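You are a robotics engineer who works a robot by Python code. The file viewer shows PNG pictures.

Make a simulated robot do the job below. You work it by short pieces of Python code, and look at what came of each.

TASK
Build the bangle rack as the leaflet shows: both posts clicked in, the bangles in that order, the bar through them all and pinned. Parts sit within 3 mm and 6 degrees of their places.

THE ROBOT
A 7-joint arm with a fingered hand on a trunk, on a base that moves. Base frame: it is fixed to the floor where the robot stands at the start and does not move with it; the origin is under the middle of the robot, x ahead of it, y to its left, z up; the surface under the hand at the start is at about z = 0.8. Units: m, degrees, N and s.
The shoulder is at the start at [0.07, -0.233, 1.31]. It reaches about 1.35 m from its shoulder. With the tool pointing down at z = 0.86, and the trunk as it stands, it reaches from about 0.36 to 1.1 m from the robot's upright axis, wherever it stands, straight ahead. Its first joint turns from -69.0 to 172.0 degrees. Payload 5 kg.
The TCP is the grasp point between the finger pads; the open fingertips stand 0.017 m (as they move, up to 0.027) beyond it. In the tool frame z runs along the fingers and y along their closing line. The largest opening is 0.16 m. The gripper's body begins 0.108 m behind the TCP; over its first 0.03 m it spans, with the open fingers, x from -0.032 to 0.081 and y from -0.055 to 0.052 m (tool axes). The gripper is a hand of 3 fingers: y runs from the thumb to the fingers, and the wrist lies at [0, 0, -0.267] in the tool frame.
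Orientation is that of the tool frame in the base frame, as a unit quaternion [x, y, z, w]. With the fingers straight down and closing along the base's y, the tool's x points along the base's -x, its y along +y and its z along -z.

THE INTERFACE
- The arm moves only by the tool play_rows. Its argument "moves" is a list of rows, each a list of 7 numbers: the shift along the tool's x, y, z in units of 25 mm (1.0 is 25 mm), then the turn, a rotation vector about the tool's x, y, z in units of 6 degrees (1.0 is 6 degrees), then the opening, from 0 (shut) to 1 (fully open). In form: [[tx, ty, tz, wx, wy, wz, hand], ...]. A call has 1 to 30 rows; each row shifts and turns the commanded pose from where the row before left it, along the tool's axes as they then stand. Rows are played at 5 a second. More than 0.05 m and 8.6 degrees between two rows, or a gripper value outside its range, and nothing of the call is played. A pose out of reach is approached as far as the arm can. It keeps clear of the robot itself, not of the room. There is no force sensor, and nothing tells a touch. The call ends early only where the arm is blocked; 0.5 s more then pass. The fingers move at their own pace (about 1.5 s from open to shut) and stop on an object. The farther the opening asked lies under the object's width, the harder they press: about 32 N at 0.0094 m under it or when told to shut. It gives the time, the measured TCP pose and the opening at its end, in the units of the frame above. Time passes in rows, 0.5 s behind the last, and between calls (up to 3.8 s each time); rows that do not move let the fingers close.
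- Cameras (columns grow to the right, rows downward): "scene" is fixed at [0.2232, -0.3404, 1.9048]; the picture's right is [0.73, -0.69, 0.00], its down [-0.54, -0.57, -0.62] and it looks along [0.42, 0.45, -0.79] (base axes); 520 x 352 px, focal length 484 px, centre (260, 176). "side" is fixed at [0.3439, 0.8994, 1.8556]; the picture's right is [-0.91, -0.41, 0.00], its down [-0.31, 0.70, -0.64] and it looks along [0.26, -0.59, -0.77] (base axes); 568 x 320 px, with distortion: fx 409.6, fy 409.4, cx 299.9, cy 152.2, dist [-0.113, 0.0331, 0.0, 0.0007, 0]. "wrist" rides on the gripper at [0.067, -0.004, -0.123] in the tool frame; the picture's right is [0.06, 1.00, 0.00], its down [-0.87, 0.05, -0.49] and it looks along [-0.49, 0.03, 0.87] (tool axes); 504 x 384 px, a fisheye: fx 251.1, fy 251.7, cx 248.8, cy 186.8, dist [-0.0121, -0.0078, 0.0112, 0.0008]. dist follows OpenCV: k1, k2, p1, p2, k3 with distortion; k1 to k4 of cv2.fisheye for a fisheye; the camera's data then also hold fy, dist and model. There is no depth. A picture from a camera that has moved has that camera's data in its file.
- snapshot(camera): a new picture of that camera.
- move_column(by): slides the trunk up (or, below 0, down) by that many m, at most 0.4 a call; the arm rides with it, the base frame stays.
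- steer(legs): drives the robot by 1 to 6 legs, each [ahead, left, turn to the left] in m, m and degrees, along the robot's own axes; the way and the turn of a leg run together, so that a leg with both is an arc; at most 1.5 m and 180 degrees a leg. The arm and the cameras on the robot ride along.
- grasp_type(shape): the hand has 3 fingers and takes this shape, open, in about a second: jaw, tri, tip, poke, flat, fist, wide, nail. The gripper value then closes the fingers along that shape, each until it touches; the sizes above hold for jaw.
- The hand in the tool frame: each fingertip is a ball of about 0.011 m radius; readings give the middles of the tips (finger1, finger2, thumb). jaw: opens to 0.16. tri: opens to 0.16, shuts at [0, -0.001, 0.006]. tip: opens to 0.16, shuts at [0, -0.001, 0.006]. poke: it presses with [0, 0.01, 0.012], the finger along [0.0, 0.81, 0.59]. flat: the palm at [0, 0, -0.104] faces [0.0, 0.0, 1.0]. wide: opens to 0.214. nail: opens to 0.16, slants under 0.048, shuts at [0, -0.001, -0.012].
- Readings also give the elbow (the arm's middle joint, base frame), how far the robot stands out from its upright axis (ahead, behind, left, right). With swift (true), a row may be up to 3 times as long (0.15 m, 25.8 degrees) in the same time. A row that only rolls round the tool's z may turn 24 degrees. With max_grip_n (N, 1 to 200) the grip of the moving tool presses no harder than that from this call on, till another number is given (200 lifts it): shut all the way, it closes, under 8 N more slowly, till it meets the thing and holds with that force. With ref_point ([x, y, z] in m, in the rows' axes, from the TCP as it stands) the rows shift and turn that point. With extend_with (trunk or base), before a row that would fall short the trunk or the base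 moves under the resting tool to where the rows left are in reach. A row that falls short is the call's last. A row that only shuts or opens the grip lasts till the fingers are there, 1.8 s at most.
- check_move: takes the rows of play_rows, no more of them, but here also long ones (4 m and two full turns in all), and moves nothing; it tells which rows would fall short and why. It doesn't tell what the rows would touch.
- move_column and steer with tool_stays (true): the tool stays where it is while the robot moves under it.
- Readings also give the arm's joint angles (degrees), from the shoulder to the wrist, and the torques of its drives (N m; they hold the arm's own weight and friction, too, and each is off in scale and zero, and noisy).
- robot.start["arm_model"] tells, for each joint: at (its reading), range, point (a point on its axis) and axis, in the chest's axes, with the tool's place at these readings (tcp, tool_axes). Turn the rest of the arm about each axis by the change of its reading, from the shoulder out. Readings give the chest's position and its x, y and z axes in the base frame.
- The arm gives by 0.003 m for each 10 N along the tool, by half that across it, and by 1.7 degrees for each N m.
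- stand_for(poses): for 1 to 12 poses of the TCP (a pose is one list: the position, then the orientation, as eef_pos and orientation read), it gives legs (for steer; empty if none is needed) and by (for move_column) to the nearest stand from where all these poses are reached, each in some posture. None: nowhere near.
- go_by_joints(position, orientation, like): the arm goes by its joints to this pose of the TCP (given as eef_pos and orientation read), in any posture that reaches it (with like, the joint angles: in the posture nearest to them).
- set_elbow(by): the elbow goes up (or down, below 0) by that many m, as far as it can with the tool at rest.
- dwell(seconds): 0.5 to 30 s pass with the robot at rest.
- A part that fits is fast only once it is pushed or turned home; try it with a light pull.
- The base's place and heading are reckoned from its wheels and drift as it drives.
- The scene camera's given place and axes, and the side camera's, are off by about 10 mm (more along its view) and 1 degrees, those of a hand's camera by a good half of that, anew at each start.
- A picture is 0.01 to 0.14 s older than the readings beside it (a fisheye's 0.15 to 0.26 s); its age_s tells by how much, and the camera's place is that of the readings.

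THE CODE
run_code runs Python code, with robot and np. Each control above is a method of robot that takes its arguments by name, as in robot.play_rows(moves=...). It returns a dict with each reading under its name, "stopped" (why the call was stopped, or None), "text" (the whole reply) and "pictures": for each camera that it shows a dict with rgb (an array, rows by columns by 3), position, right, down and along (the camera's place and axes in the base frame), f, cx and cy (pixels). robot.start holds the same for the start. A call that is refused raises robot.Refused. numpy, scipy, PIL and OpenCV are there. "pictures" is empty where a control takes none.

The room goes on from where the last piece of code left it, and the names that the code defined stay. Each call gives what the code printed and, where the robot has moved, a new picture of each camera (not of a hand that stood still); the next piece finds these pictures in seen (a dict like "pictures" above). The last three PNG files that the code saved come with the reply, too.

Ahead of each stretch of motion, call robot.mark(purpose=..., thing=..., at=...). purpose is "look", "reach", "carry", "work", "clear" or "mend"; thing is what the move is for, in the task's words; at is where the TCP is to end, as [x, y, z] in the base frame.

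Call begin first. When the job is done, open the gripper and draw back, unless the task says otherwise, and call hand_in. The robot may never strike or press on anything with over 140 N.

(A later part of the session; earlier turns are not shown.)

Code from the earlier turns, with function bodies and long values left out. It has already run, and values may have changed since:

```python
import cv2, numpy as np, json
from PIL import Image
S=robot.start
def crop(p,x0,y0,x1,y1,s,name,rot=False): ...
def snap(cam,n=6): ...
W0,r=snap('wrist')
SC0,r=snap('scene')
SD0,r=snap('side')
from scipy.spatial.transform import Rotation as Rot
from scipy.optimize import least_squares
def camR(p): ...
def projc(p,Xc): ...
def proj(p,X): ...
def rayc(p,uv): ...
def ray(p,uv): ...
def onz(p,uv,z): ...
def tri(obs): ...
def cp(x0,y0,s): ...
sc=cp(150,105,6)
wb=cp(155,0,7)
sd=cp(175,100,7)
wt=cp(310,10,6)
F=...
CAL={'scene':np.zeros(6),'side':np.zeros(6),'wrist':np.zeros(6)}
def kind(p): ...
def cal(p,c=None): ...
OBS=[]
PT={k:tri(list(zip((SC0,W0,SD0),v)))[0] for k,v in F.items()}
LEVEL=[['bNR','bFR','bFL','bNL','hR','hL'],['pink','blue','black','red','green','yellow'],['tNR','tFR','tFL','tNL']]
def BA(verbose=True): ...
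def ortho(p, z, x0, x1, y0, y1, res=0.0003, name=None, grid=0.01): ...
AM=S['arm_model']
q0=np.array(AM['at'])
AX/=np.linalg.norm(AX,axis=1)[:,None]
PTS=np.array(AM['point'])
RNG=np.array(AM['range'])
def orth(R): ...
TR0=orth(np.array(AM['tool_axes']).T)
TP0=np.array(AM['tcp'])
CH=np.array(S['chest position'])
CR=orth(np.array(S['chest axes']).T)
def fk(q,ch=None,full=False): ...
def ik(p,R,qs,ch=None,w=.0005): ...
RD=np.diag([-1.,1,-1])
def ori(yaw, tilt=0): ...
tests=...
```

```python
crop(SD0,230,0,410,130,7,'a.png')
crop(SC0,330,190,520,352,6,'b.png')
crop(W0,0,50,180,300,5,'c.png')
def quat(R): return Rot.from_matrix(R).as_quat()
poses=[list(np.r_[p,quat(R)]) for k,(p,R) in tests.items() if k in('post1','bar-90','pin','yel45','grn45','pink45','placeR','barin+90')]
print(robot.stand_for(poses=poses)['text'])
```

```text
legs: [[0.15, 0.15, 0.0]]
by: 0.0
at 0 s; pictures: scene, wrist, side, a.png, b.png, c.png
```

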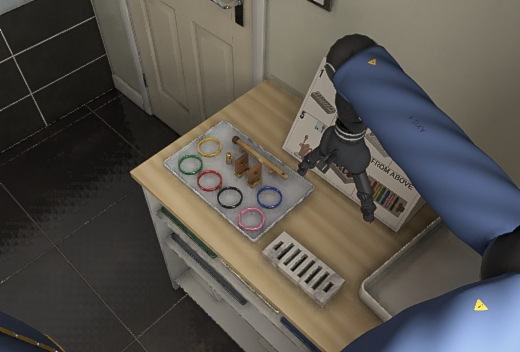

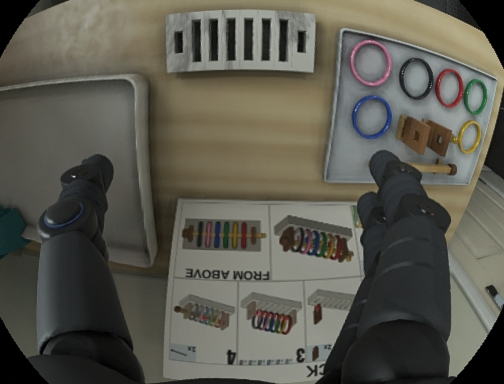

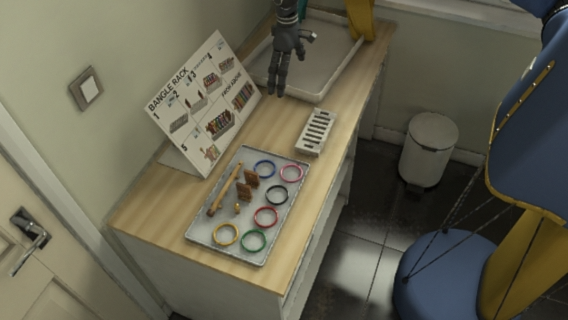

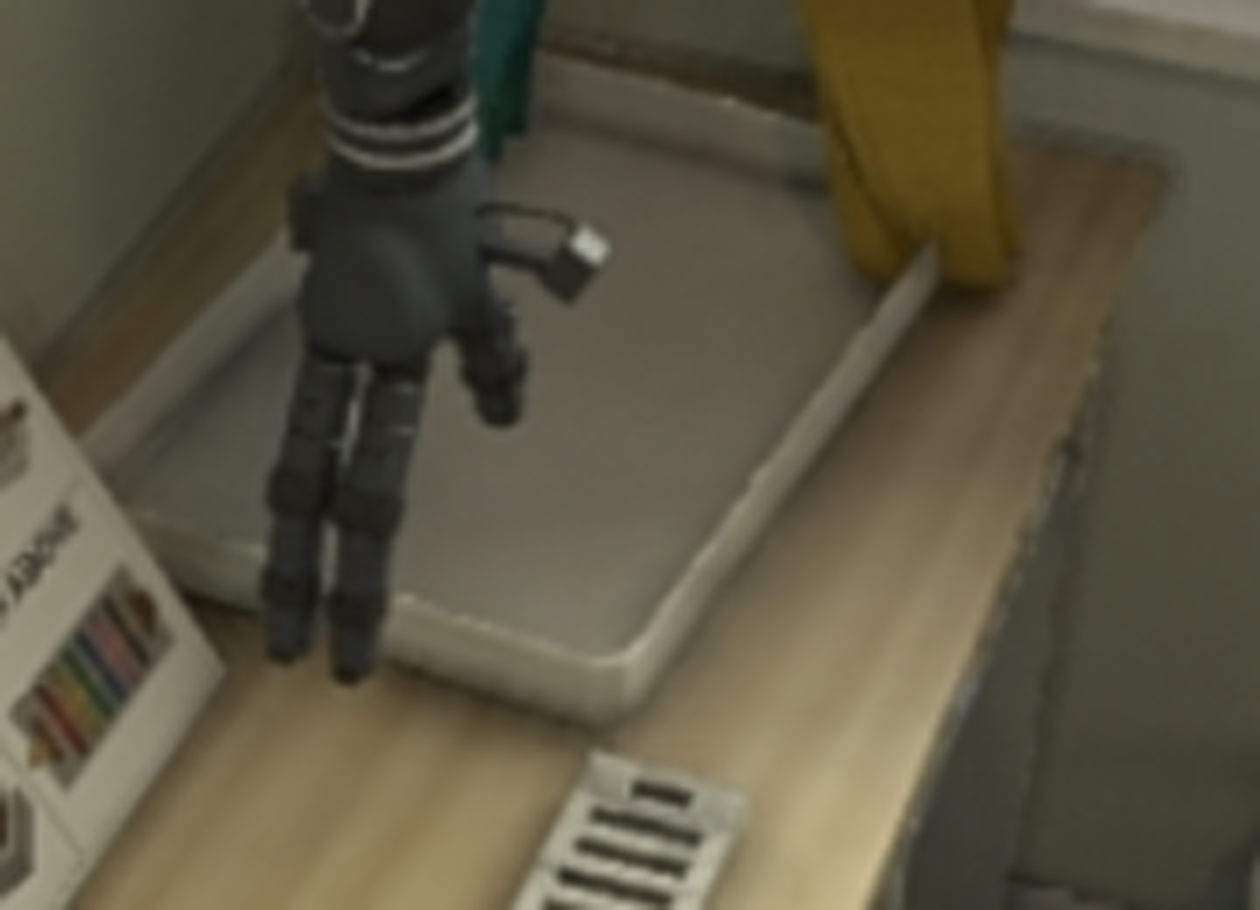

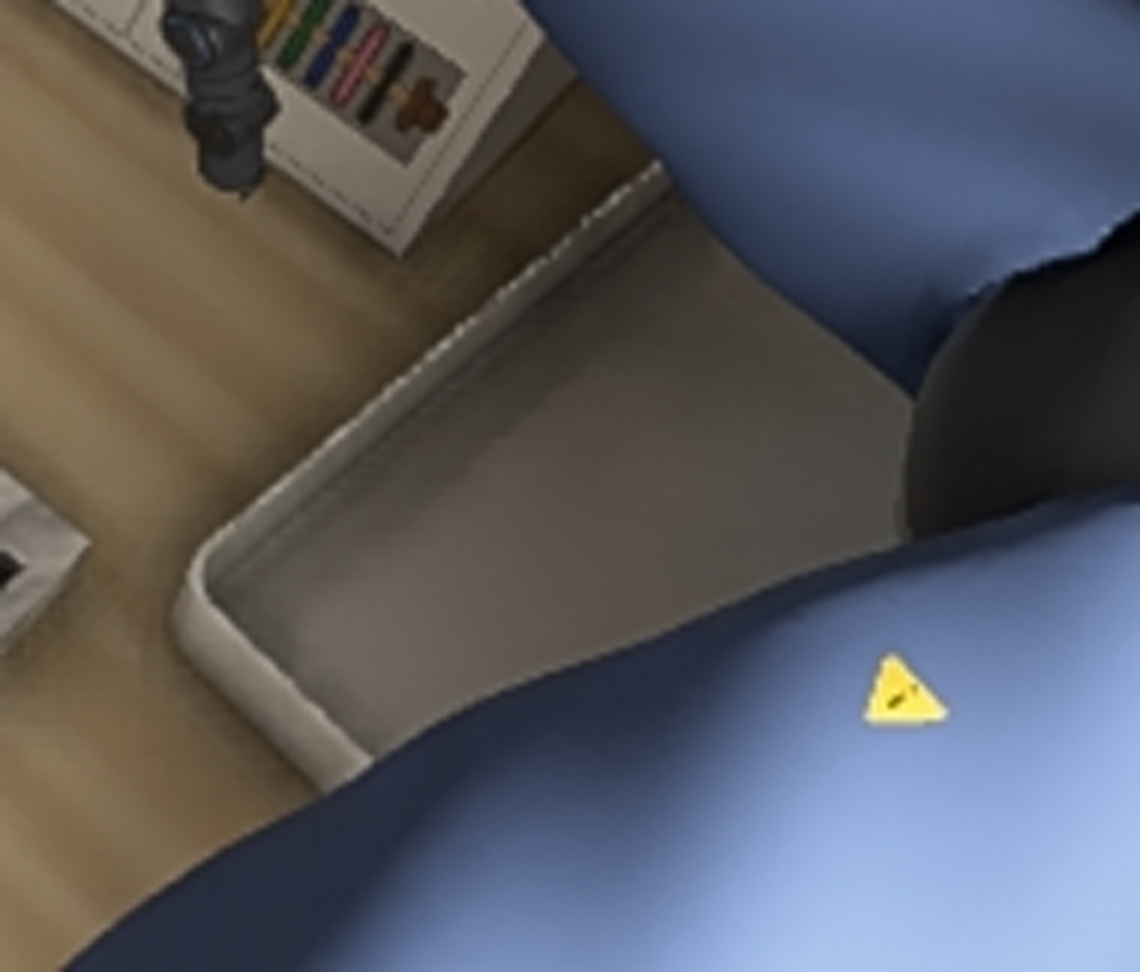

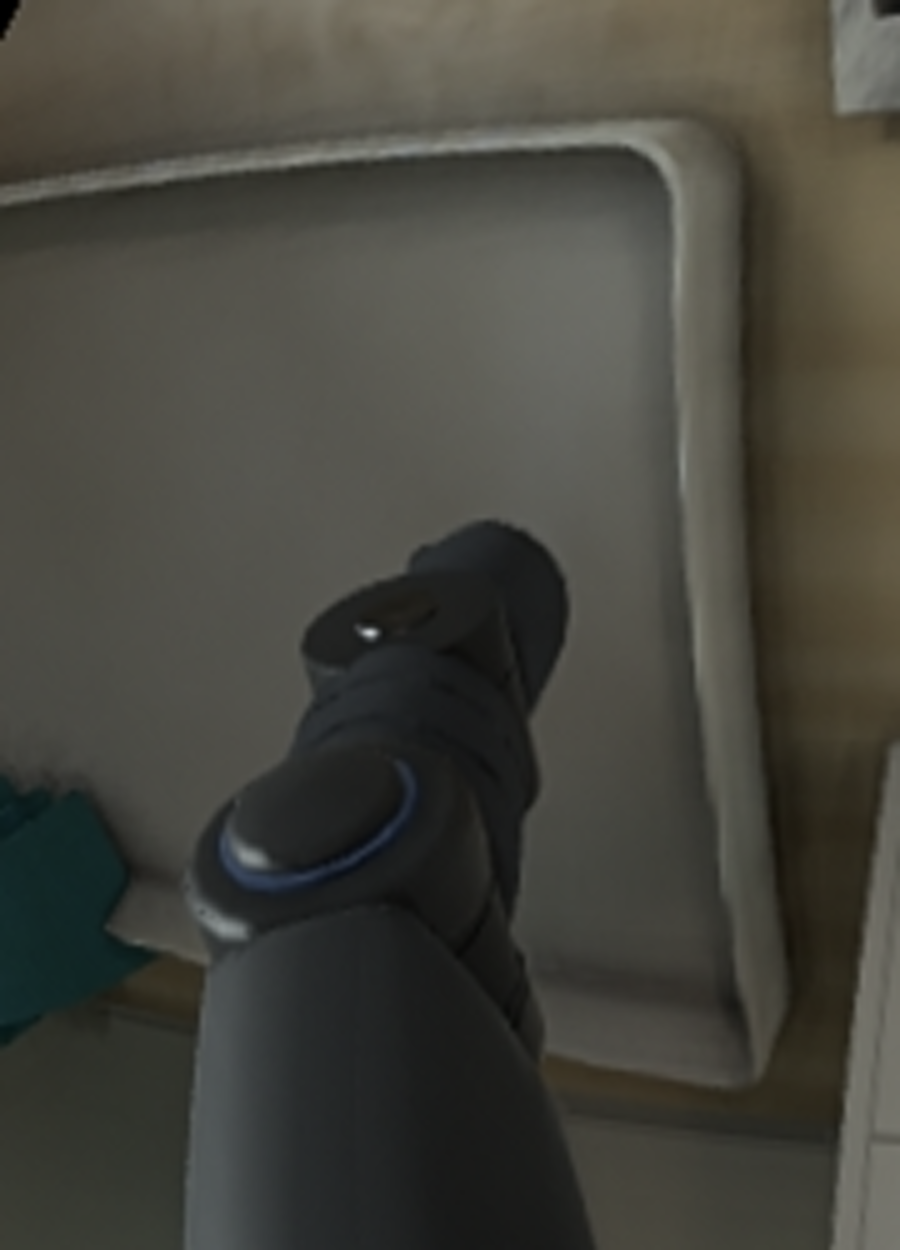

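```python
cS,cW,cD=cal(SC0),cal(W0),cal(SD0)
def T3(a,b,c):
    o=[(p,uv) for p,uv in zip((cS,cW,cD),(a,b,c)) if uv is not None]
    X,e=tri(o); return X,np.round(e,1).tolist()
print('white rim corner',T3(cp(330,190,6)(197,575),cp(0,50,5)(665,160),cp(230,0,7)(615,660)))
print('white bottom corner',T3(cp(330,190,6)(178,625),cp(0,50,5)(732,150),cp(230,0,7)(612,722)))
print('leaflet R foot',T3(cp(330,190,6)(400,254),np.array([178,198.]),cp(230,0,7)(222,672)))
print('leaflet L foot',T3(sc(793,262),None,sd(213,553)))
print('leaflet R top',T3(None,cp(150,190,5)(1149-1083,969-33),cp(130,20,5)(437,46)))
print('yellow cloth',onz(cD,cp(230,0,7)(935,270),.81),'teal',onz(cD,cp(230,0,7)(500,150),.81))
print('post1 top near/far',T3(sc(590,398),wt(722,700),sd(582,512)),T3(sc(668,350),wt(680,866),sd(483,488)))
print('post2 top near/far',T3(sc(511,337),wt(848,724),sd(532,603)),T3(sc(588,292),wt(808,880),sd(430,580)))
print('post1 hole',T3(sc(635,408),wt(640,753),sd(530,532)))
print('bar hole',T3(sc(799,413),None,sd(453,447)),'tip',T3(sc(820,430),None,sd(466,428)))
print('white rim far', onz(cW,cp(0,50,5)(0,188),.838),onz(cW,cp(0,50,5)(752,1075),.838))
```

```text
white rim corner (array([ 0.7536, -0.1456,  0.8497]), [[-0.3, -0.2], [-0.4, -0.0], [-0.4, 0.5]])
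white bottom corner (array([ 0.7557, -0.1453,  0.8023]), [[-0.1, -0.7], [-0.7, -0.3], [-0.8, 1.0]])
leaflet R foot (array([ 0.9612, -0.1016,  0.8045]), [[-0.0, 0.4], [0.1, 0.5], [0.7, 0.3]])
leaflet L foot (array([0.949 , 0.3188, 0.8019]), [[0.2, -0.2], [0.4, 0.3]])
leaflet R top (array([ 1.1124, -0.0971,  1.0653]), [[-0.1, 0.1], [-0.1, 0.4]])
yellow cloth [[ 0.7246 -0.61    0.81  ]] teal [[ 1.0318 -0.6269  0.81  ]]
post1 top near/far (array([0.7734, 0.2768, 0.8769]), [[0.4, 0.2], [0.2, -0.1], [-0.3, 0.1]]) (array([0.819, 0.279, 0.875]), [[-1.0, -0.5], [-0.5, 0.1], [0.3, -0.4]])
post2 top near/far (array([0.7713, 0.3278, 0.876 ]), [[0.6, 0.4], [0.3, -0.2], [-0.6, 0.2]]) (array([0.8168, 0.3309, 0.8742]), [[-0.8, -0.7], [-0.4, -0.1], [0.1, -0.5]])
post1 hole (array([0.7982, 0.2769, 0.8493]), [[-0.5, -0.1], [-0.1, 0.4], [0.8, 0.1]])
bar hole (array([0.8672, 0.2344, 0.8258]), [[0.0, -0.0], [0.0, 0.0]]) tip (array([0.8681, 0.2211, 0.8243]), [[-0.0, 0.0], [-0.0, -0.0]])
white rim far [[ 0.725  -0.4591  0.838 ]] [[ 1.106  -0.1711  0.838 ]]
at 0 s; pictures: none, as the robot has not moved
```

```python
ortho(W0,.849,.62,.86,-.46,.0,.0004,'a.png',grid=.02)
ortho(SD0,.849,.62,.86,-.46,.0,.0004,'b.png',grid=.02)
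ortho(SC0,.849,.62,.86,-.46,.0,.0004,'c.png',grid=.02);
```

```text
at 0 s; pictures: a.png, b.png, c.png
```

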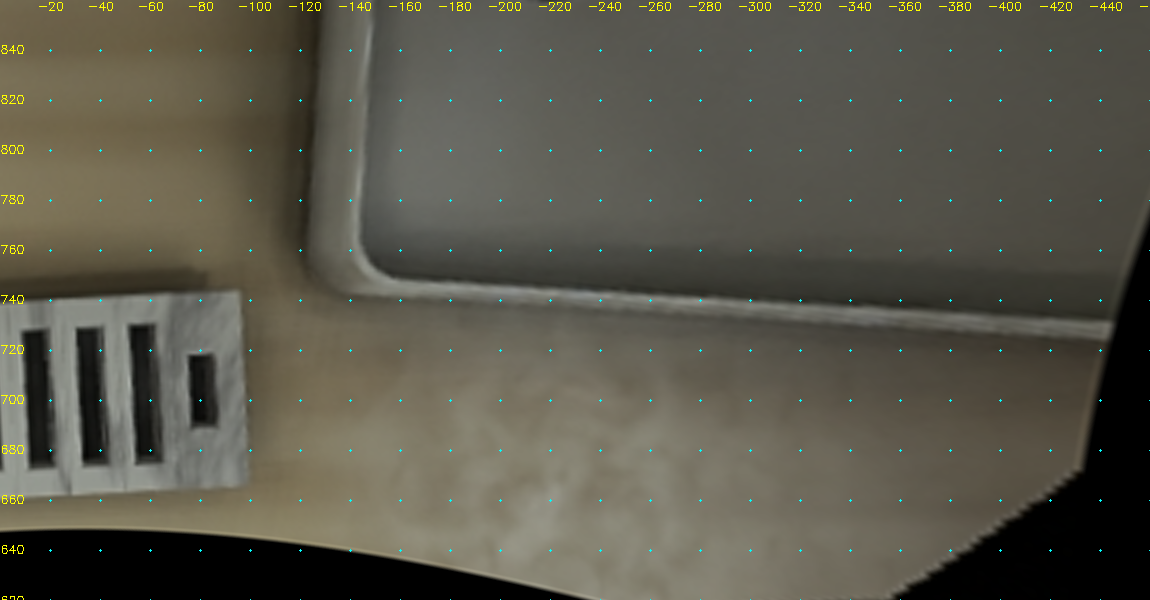

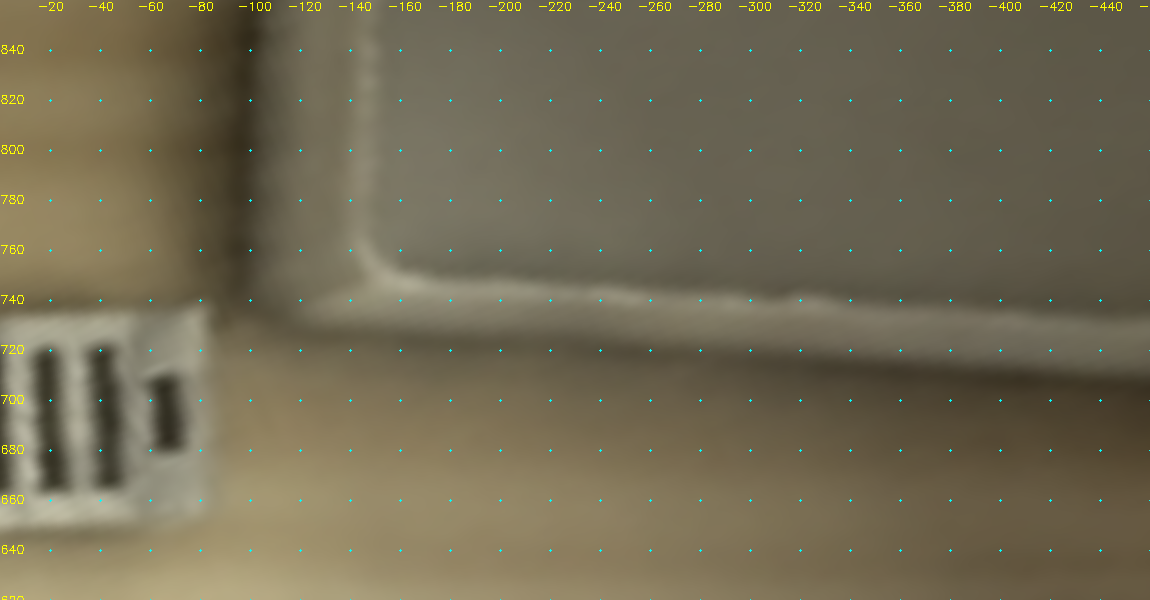

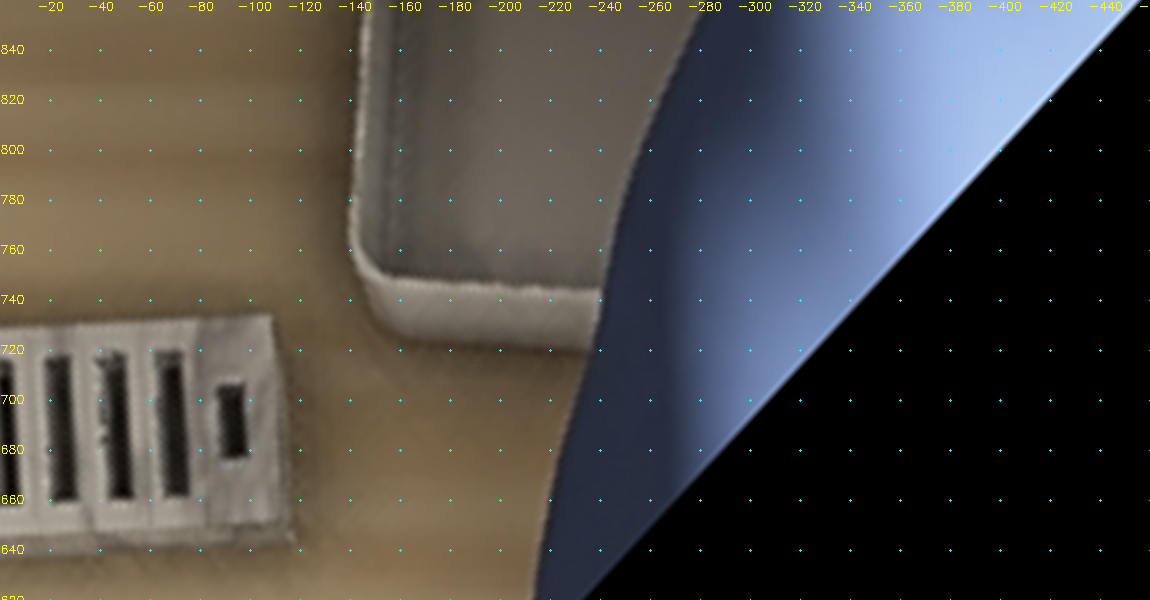

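```python
robot.mark(purpose='reach',thing='first post',at=[0.79,0.25,1.049])
r=robot.steer(legs=[[0,0.24,0]]); print(r['text'])
W1,_=snap('wrist'); 
crop(W1,130,0,504,220,3.5,'a.png')
```

```text
time: 2.4
eef_pos: [0.7907, 0.2497, 1.0498]
orientation: [-0.002, 1.0, 0.001, -0.001]
gripper_width: 0.1599
shape: jaw
fingertips: [[0.0141, 0.0899, 0.0053], [-0.0154, 0.0899, 0.006], [0.0006, -0.0919, 0.0051]]
joint angles: [105.6, 18.0, -101.1, 92.1, -83.3, 14.4, 73.6]
joint torques: [57.26, 1.43, 11.98, 0.59, -0.02, -0.54, -0.09]
elbow: [0.5977, -0.1335, 1.4501]
trunk travel left (down, up): [-0.7, 0.24]
robot x, y, heading: [-0.0027, 0.2377, 0.1]
stands out: [0.848, 0.28, 0.28, 0.458]
chest position: [0.0063, 0.2357, 1.3098]
chest axes: [[1.0, 0.0014, -0.0052], [-0.0014, 1.0, 0.0022], [0.0052, -0.0022, 1.0]]
at 2 s; pictures: scene, wrist, side, a.png
```

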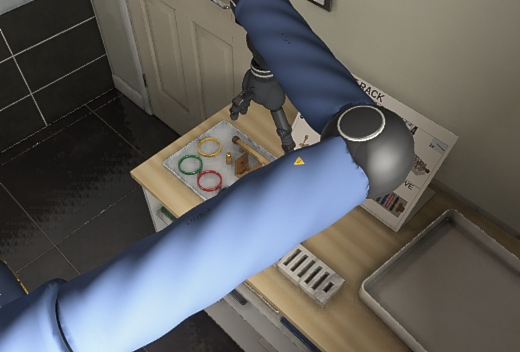

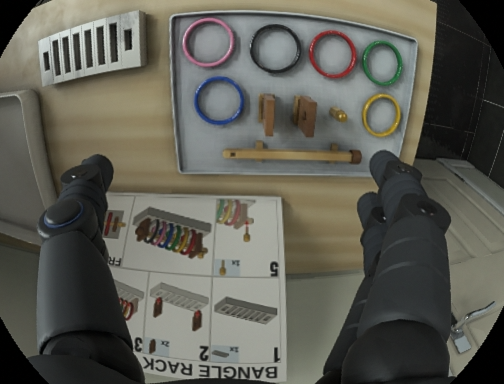

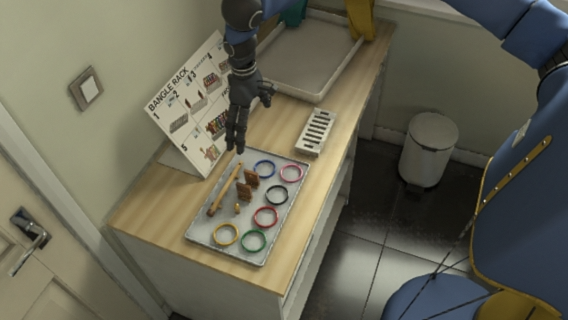

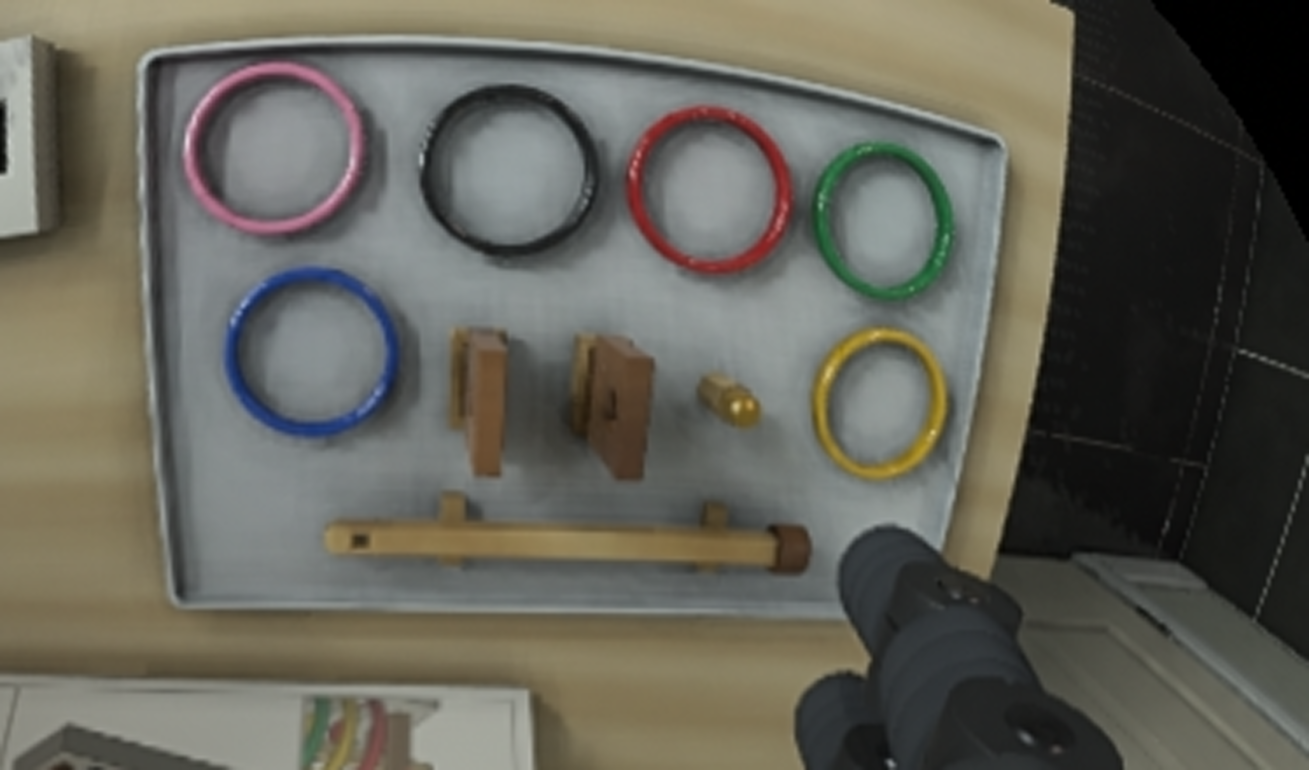

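```python
crop(W1,100,185,295,384,6,'a.png',True)
crop(W1,210,80,370,175,8,'b.png')
crop(W1,30,0,160,95,9,'c.png')
```

```text
at 2 s; pictures: a.png, b.png, c.png
```

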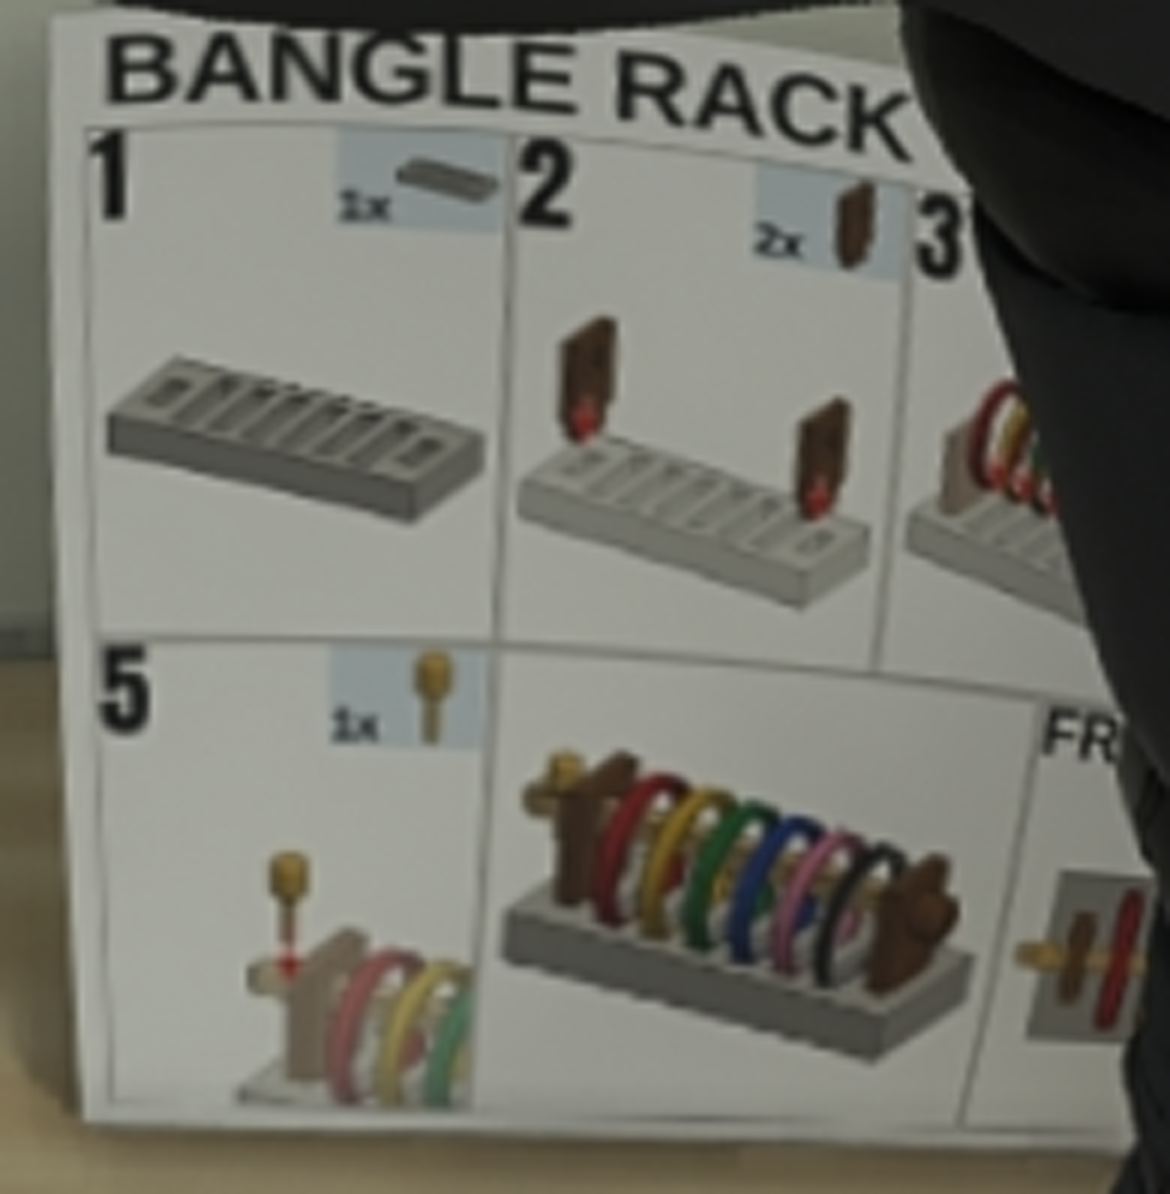

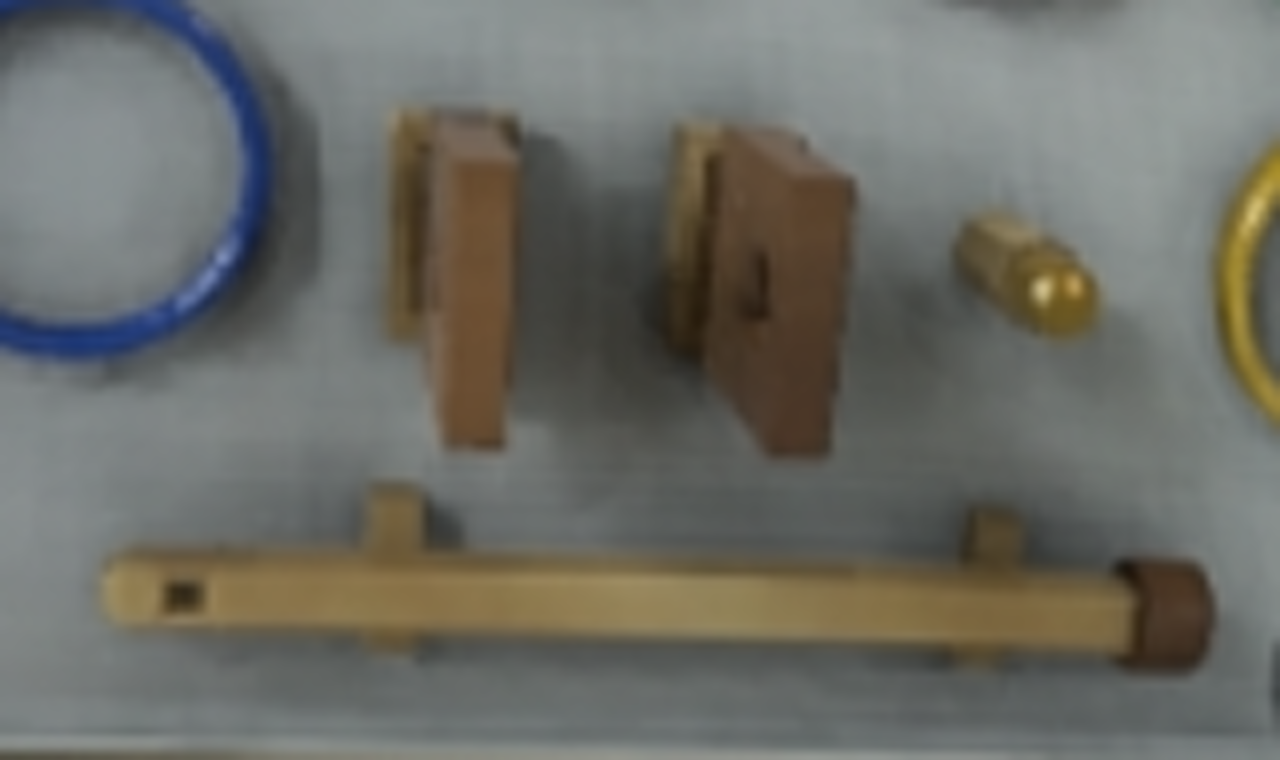

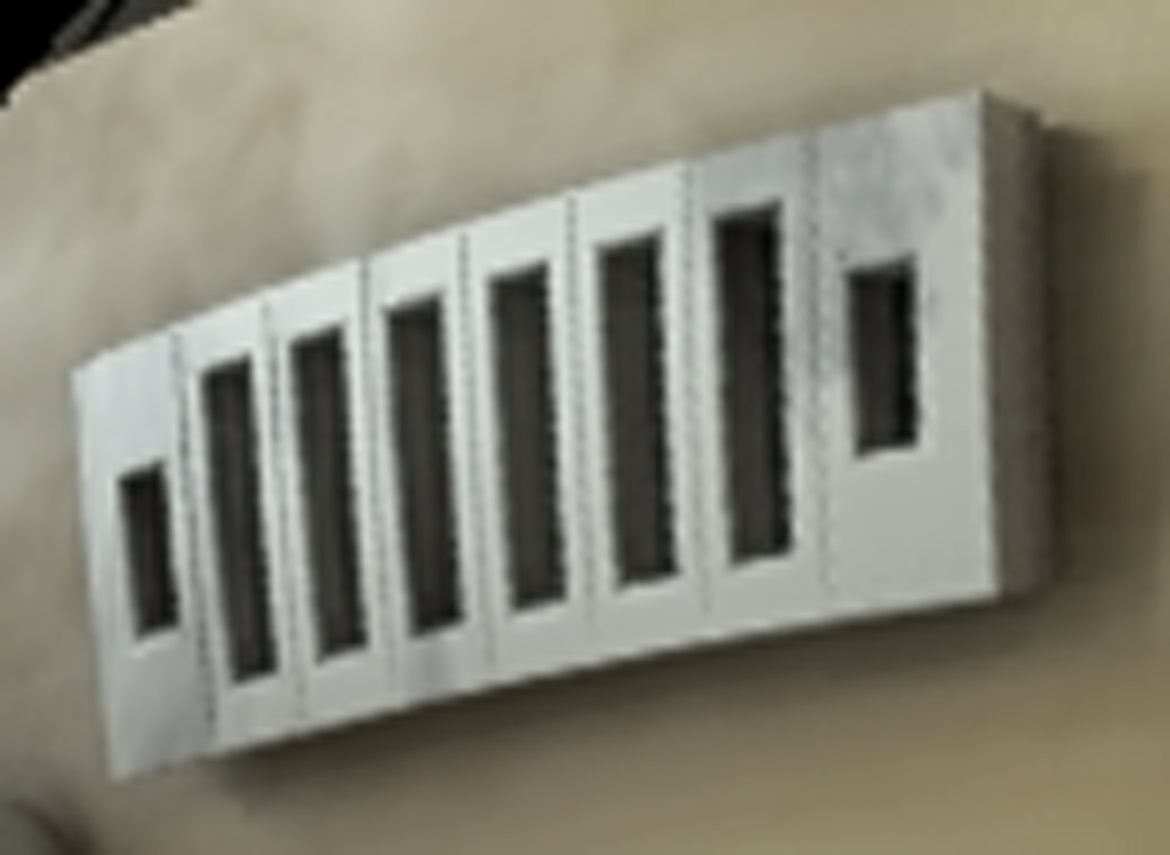

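```python
w1a=cp(130,0,3.5); w1b=cp(210,80,8); w1c=cp(30,0,9)
def add(p,d,s=.4):
    for k,uv in d.items():
        OBS.append((k,p,np.array(uv,float),s))
def init(k):
    PT[k]=tri([(cal(p),uv) for n,p,uv,s in OBS if n==k])[0]
add(W1,{'bNR':w1c(73,372),'bFR':w1c(110,782),'bFL':w1c(999,596),'bNL':w1c(981,91),'hR':w1c(149,550),'hL':w1c(884,357),
 'pink':w1a(275,148),'blue':w1a(312,351),'black':w1a(509,170),'red':w1a(709,190),'green':w1a(884,220),'yellow':w1a(880,403),'knob':w1b(1166,616)})
add(W1,{'pin':w1b(1052,291)},.7)
# post top corners: n/f = near/far, r/l = right(-y)/left(+y)
add(W1,{'p1nr':w1b(455,163),'p1nl':w1b(517,165),'p1fr':w1b(444,449),'p1fl':w1b(505,449),'p2nr':w1b(793,178),'p2nl':w1b(856,179),'p2fr':w1b(768,457),'p2fl':w1b(830,457),'barhole':w1b(183,596)})
add(W0,{'p1nl':wt(724,698),'p1fl':wt(681,867),'p2nl':wt(851,722),'p2fl':wt(809,881),'p1nr':wt(698,692),'p1fr':wt(655,864),'p2nr':wt(830,716),'p2fr':wt(788,877)},.6)
add(SC0,{'barhole':sc(799,413)}); add(SD0,{'barhole':sd(453,447)})
for k in ['p1nr','p1nl','p1fr','p1fl','p2nr','p2nl','p2fr','p2fl','barhole']: init(k)
LEVEL.append(['p1nr','p1nl','p1fr','p1fl','p2nr','p2nl','p2fr','p2fl'])
WP={} # id -> [pic, delta(6, world), sigma]
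def regw(p,sig=None): WP[id(p)]=[p,np.zeros(6),np.array(sig if sig is not None else [.0005]*3+[np.radians(.12)]*3)]
regw(W0,[.003,.003,.0005]+list(np.radians([.12,.12,.3]))); regw(W1)
def cal(p,c=None,d=None):
    if c is None: c=CAL[kind(p)]
    if d is None: d=WP[id(p)][1] if id(p) in WP else np.zeros(6)
    R=camR(p); q=dict(p); q['position']=p['position']+R@c[:3]+d[:3]; R2=Rot.from_rotvec(d[3:]).as_matrix()@R@Rot.from_rotvec(c[3:]).as_matrix()
    q['right'],q['down'],q['along']=R2.T; return q
EXTRA=[]
def BA(verbose=True,show=None):
    names=sorted(PT); ids=list(WP); nw=len(ids)
    x0=np.r_[CAL['scene'],CAL['side'],CAL['wrist'],np.concatenate([WP[i][1] for i in ids]),np.concatenate([PT[n] for n in names])]
    grp={}
    for n,p,uv,s in OBS: grp.setdefault(id(p),[p,[],[],[]]); g=grp[id(p)]; g[1].append(names.index(n)); g[2].append(uv); g[3].append(s)
    def f(x):
        C={'scene':x[:6],'side':x[6:12],'wrist':x[12:18]}; D=dict(zip(ids,x[18:18+6*nw].reshape(-1,6))); X=x[18+6*nw:].reshape(-1,3); Pn=dict(zip(names,X)); r=[]
        for i,(p,ix,uv,s) in grp.items():
            r+=list(((proj(cal(p,C[kind(p)],D.get(i,np.zeros(6))),X[ix])-np.array(uv))/np.array(s)[:,None]).ravel())
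        for k in('scene','side'): r+=list(C[k][:3]/[.007,.007,.012])+list(C[k][3:]/np.radians(.7))
        r+=list(C['wrist'][:3]/[.004,.004,.006])+list(C['wrist'][3:]/np.radians(.4))
        for i in ids: r+=list(D[i]/WP[i][2])
        for g in LEVEL:
            z=np.array([Pn[n][2] for n in g]); r+=list((z-z.mean())/.0004)
        for e in EXTRA: r+=list(e(C,Pn))
        return np.array(r)
    s=least_squares(f,x0,x_scale=.01,loss='soft_l1',f_scale=2); x=s.x
    CAL.update(scene=x[:6],side=x[6:12],wrist=x[12:18]); PT.update(zip(names,x[18+6*nw:].reshape(-1,3)))
    for i,d in zip(ids,x[18:18+6*nw].reshape(-1,6)): WP[i][1]=d
    if verbose:
        print('rms',np.sqrt(np.mean(s.fun**2)))
        sd_=np.sqrt(np.diag(np.linalg.pinv(s.jac.T@s.jac)))
        for k in CAL: print(k,CAL[k][:3]*1000,np.degrees(CAL[k][3:]))
        print('wrist sd',sd_[12:15]*1000,np.degrees(sd_[15:18]))
        for i in ids: print('  d',np.round(WP[i][1][:3]*1000,1),np.round(np.degrees(WP[i][1][3:]),2))
        for n in (show or names): print(n,PT[n])
BA()
```

```text
rms 0.48640305695914643
scene [ 2.7716 -5.2643 -3.0373] [-0.1487  0.2104 -0.4373]
side [ 0.0834  0.1081 -1.2199] [ 0.0219 -0.3716  0.5201]
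wrist [-0.1712 -1.8552  1.1618] [0.0804 0.3002 0.2251]
wrist sd [3.5502 3.6604 5.3226] [0.2615 0.1852 0.2569]
  d [-1.3  0.7 -0.1] [0.02 0.04 0.06]
  d [ 0.  -0.   0.1] [ 0.01 -0.03 -0.01]
bFL [0.7337 0.0974 0.8255]
bFR [ 0.7442 -0.1029  0.8257]
bNL [0.6497 0.0926 0.8256]
bNR [ 0.661  -0.1064  0.8257]
barhole [0.8654 0.2339 0.8251]
black [0.7075 0.2844 0.8074]
blue [0.7884 0.2095 0.8075]
green [0.6996 0.4529 0.8075]
hL [0.6925 0.0767 0.8255]
hR [ 0.7011 -0.0874  0.8255]
knob [0.8561 0.4291 0.8209]
p1fl [0.8188 0.2845 0.8706]
p1fr [0.8194 0.2749 0.8706]
p1nl [0.7733 0.2822 0.8706]
p1nr [0.7737 0.2729 0.8706]
p2fl [0.8159 0.3371 0.8706]
p2fr [0.8166 0.3269 0.8706]
p2nl [0.7702 0.3346 0.8706]
p2nr [0.771  0.3246 0.8706]
pin [0.7902 0.384  0.8393]
pink [0.7029 0.1912 0.8076]
red [0.7035 0.3683 0.8075]
tFL [0.8895 0.5244 0.8102]
tFR [0.9076 0.1476 0.8101]
tNL [0.6424 0.5119 0.8101]
tNR [0.6616 0.1364 0.8101]
yellow [0.7838 0.4674 0.8076]
at 2 s; pictures: none, as the robot has not moved
```

```python
def rect(p,O,U,V,u0,u1,v0,v1,res=.0002,name=None,grid=.005,raw=False,gain=1):
    # U right, V up, in the plane through O
    us=np.arange(u0,u1,res); vs=np.arange(v1,v0,-res); A,B=np.meshgrid(us,vs)
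    X=np.array(O)+A.reshape(-1,1)*np.array(U)+B.reshape(-1,1)*np.array(V)
    uv=proj(cal(p),X).astype(np.float32)
    im=cv2.remap(p['rgb'],uv[:,0].reshape(A.shape),uv[:,1].reshape(A.shape),cv2.INTER_CUBIC)
    if gain!=1: im=np.clip(im.astype(float)*gain,0,255).astype(np.uint8)
    if grid:
        for v in np.arange(np.ceil(v0/grid)*grid,v1,grid):
            for u in np.arange(np.ceil(u0/grid)*grid,u1,grid):
                cv2.circle(im,(int(round((u-u0)/res)),int(round((v1-v)/res))),1,(0,255,255),-1)
            cv2.putText(im,'%d'%round(v*1000),(0,int((v1-v)/res)+4),0,.35,(255,255,0),1)
        for u in np.arange(np.ceil(u0/grid)*grid,u1,grid):
            cv2.putText(im,'%d'%round(u*1000),(int((u-u0)/res)-8,10),0,.35,(255,255,0),1)
    if name: Image.fromarray(im).save(name)
    return im
def save(ims,name):
    h=max(i.shape[0] for i in ims); Image.fromarray(np.hstack([np.pad(i,((0,h-i.shape[0]),(0,4),(0,0))) for i in ims])).save(name)
def uvec(yaw): a=np.radians(yaw); return np.array([np.cos(a),np.sin(a),0]),np.array([-np.sin(a),np.cos(a),0])
EZ=np.array([0,0,1.])
ux,uy=uvec(2.8); O=(PT['p1nr']+PT['p1fr'])/2; O[2]=.8
save([rect(p,O,ux,EZ,-.035,.035,0,.08,.00016,gain=1.5) for p in (W0,SC0)],'a.png')
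O=(PT['p2nr']+PT['p2fr'])/2; O[2]=.8
save([rect(p,O,ux,EZ,-.035,.035,0,.08,.00016,gain=1.5) for p in (W0,W1,SC0)],'b.png')
ortho(W1,.8255,.83,.89,.205,.45,.0002,'c.png',grid=.01);
```

```text
at 2 s; pictures: a.png, b.png, c.png
```

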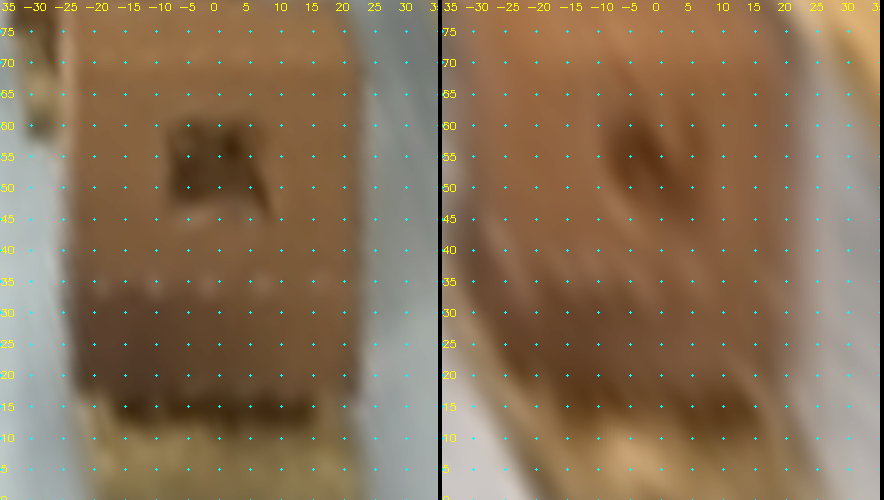

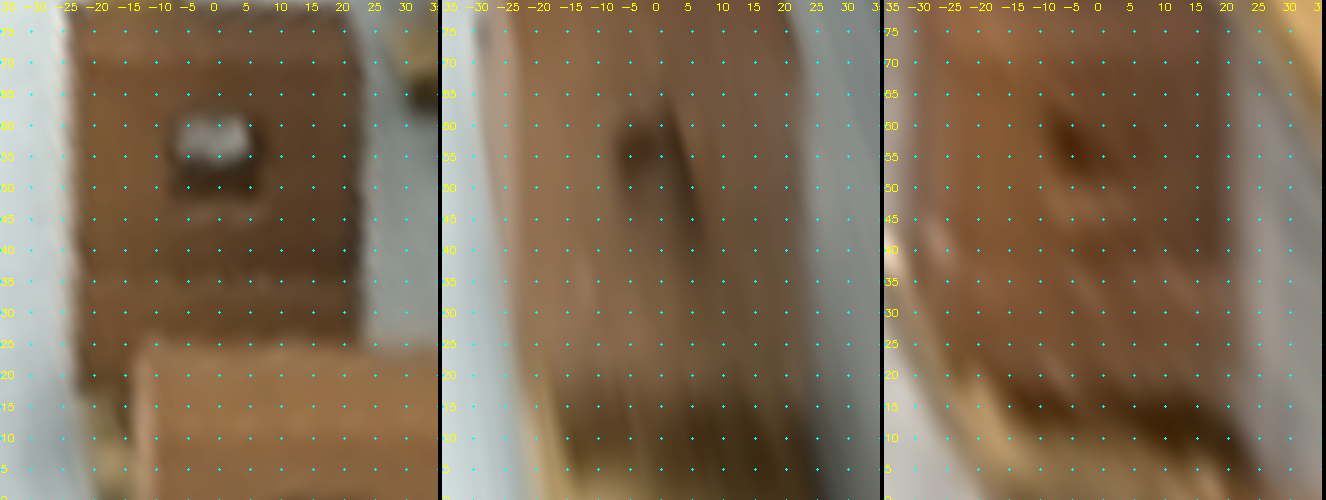

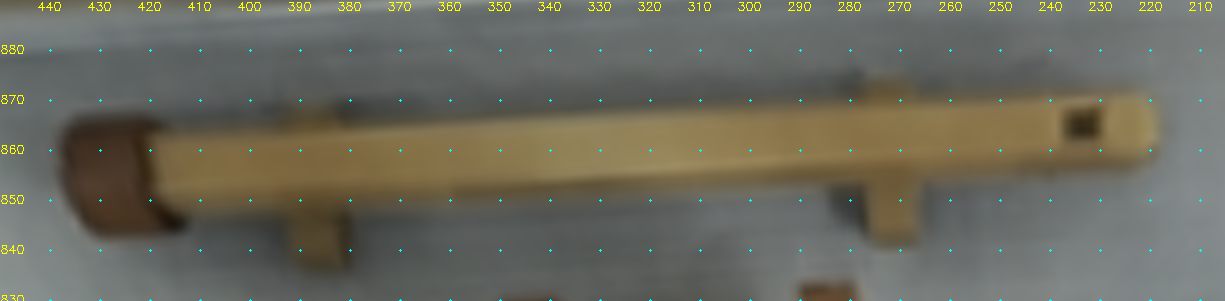

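```python
from scipy.spatial.transform import Slerp
MOUNT_R=camR(W0); MOUNT_R=Rot.from_quat(S['orientation']).as_matrix().T@MOUNT_R
ST={'r':r}
def meas(r=None):
    r=r or ST['r']; return np.array(r['eef_pos']),Rot.from_quat(r['orientation']).as_matrix()
ST['p'],ST['R']=meas(); ST['g']=1.0
LOG=[]
def plan(wps,v=.04,w=7.5,blend=.03,start=None,ramp=2.0):
    """wps: list of (p,R,g[,speed]); None keeps. Returns list of poses, one per row."""
    p,R,g=start or (ST['p'],ST['R'],ST['g']); K=[(p,R,g,v)]
    for wp in wps:
        p=p if wp[0] is None else np.array(wp[0],float); R=R if wp[1] is None else wp[1]; g=g if wp[2] is None else wp[2]
        K.append((p,R,g,wp[3] if len(wp)>3 else v))
    def lerp(a,b,t):
        return (a[0]+(b[0]-a[0])*t,a[1]@Rot.from_rotvec(Rot.from_matrix(a[1].T@b[1]).as_rotvec()*t).as_matrix(),a[2]+(b[2]-a[2])*t,b[3])
    D=[K[0]]; n=len(K); L=[np.linalg.norm(K[i+1][0]-K[i][0])+1e-9 for i in range(n-1)]
    bl=[0]+[min(blend,.45*L[i-1],.45*L[i]) for i in range(1,n-1)]+[0]
    for i in range(n-1):
        t0=bl[i]/L[i]; t1=1-bl[i+1]/L[i]
        for t in np.linspace(t0,t1,40)[1:]: D.append(lerp(K[i],K[i+1],t))
        if i<n-2 and bl[i+1]>1e-6:
            a=lerp(K[i],K[i+1],t1); c=lerp(K[i+1],K[i+2],bl[i+1]/L[i+1])
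            for t in np.linspace(0,1,15)[1:]:
                x=lerp(lerp(a,K[i+1],t),lerp(K[i+1],c,t),t); D.append(x[:3]+(a[3]+(c[3]-a[3])*t,))
    ds=[max(np.linalg.norm(b[0]-a[0])/b[3],np.degrees(Rot.from_matrix(a[1].T@b[1]).magnitude())/w,abs(b[2]-a[2])/.14,1e-9) for a,b in zip(D,D[1:])]
    s=np.r_[0,np.cumsum(ds)]; N=int(np.ceil(s[-1]+min(ramp,s[-1])))
    N=max(N,1); k=np.arange(N)+.5; sp=np.minimum(1,np.minimum(k,N-k)/ramp); u=np.cumsum(sp)/sp.sum()*s[-1]
    out=[]
    for x in u:
        i=min(np.searchsorted(s,x)-1,len(ds)-1); out.append(lerp(D[i],D[i+1],min(1,(x-s[i])/ds[i]))[:3])
    return out
def torows(poses,start=None):
    p,R=(start or (ST['p'],ST['R']))[:2]; rows=[]
    for a,b,g in poses:
        rows.append([*map(float,R.T@(a-p)/.025),*map(float,np.degrees(Rot.from_matrix(R.T@b).as_rotvec())/6),float(np.clip(g,0,1))]); p,R=a,b
    return rows
def rep(r=None):
    r=r or ST['r']; p,R=meas(r)
    print('t',r['time'],'tcp',p,'err mm',np.round((p-ST['p'])*1000,1),'deg',np.round(np.degrees(Rot.from_matrix(R@ST['R'].T).as_rotvec()),2),'w',r['gripper_width'],'stop',r['stopped'])
    print('   q',r['joint angles'],'tq',r['joint torques'],'tips',r['fingertips'],'chest z',r['chest position'][2])
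def play(poses,**kw):
    for i in range(0,len(poses),30):
        ch=poses[i:i+30]; r=robot.play_rows(moves=torows(ch),**kw); ST['r']=r; ST['p'],ST['R'],ST['g']=ch[-1]
        LOG.append((ST['p'],ST['R'],{k:v for k,v in r.items() if k!='pictures'})); rep(r)
        if r['stopped']: print(r['text']); raise RuntimeError('stopped')
    return r
def go(wps,v=.04,w=7.5,blend=.03,ramp=2.0,**kw): return play(plan(wps,v,w,blend,ramp=ramp),**kw)
def check(wps,start=None,**kw):
    ps=plan(wps,**kw); 
    if len(ps)>30: ps=[ps[int(round(i))] for i in np.linspace(0,len(ps)-1,30)]
    print(len(ps),robot.check_move(moves=torows(ps))['text'])
def grip(g,**kw): return play([(ST['p'],ST['R'],g)],**kw)
def wsnap(n=6):
    p,_=snap('wrist',n); regw(p); p['tcp']=meas(); p['tips']=np.array(ST['r']['fingertips']); p['cmd']=(ST['p'],ST['R']); return p
W0['tcp']=meas(S); W1['tcp']=meas(); W0['tips']=np.array(S['fingertips']); W1['tips']=np.array(r['fingertips'])
P1=np.mean([PT[k] for k in('p1nr','p1nl','p1fr','p1fl')],0)
robot.mark(purpose='reach',thing='first post',at=[float(P1[0]),float(P1[1]),0.905])
go([(np.r_[P1[:2],.905],ori(2.8),.028/.16)])
W2=wsnap(); SD2,_=snap('side'); SC2,_=snap('scene')
crop(W2,130,20,400,290,4.5,'a.png'); crop(SD2,200,100,310,230,8,'b.png')
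```

```text
t 5.1 tcp [0.7971 0.2783 0.9049] err mm [ 0.8 -0.3 -0.1] deg [ 0.23 -0.11 -0.16] w 0.028 stop None
   q [103.7, 12.1, -116.7, 90.3, -66.0, 13.0, 75.3] tq [58.26, 1.91, 10.27, 0.06, -0.2, -0.43, -0.1] tips [[0.0149, 0.0223, 0.0054], [-0.0147, 0.0221, 0.006], [-0.0003, -0.0268, 0.0043]] chest z 1.3112
at 5 s; pictures: scene, wrist, side, a.png, b.png
```

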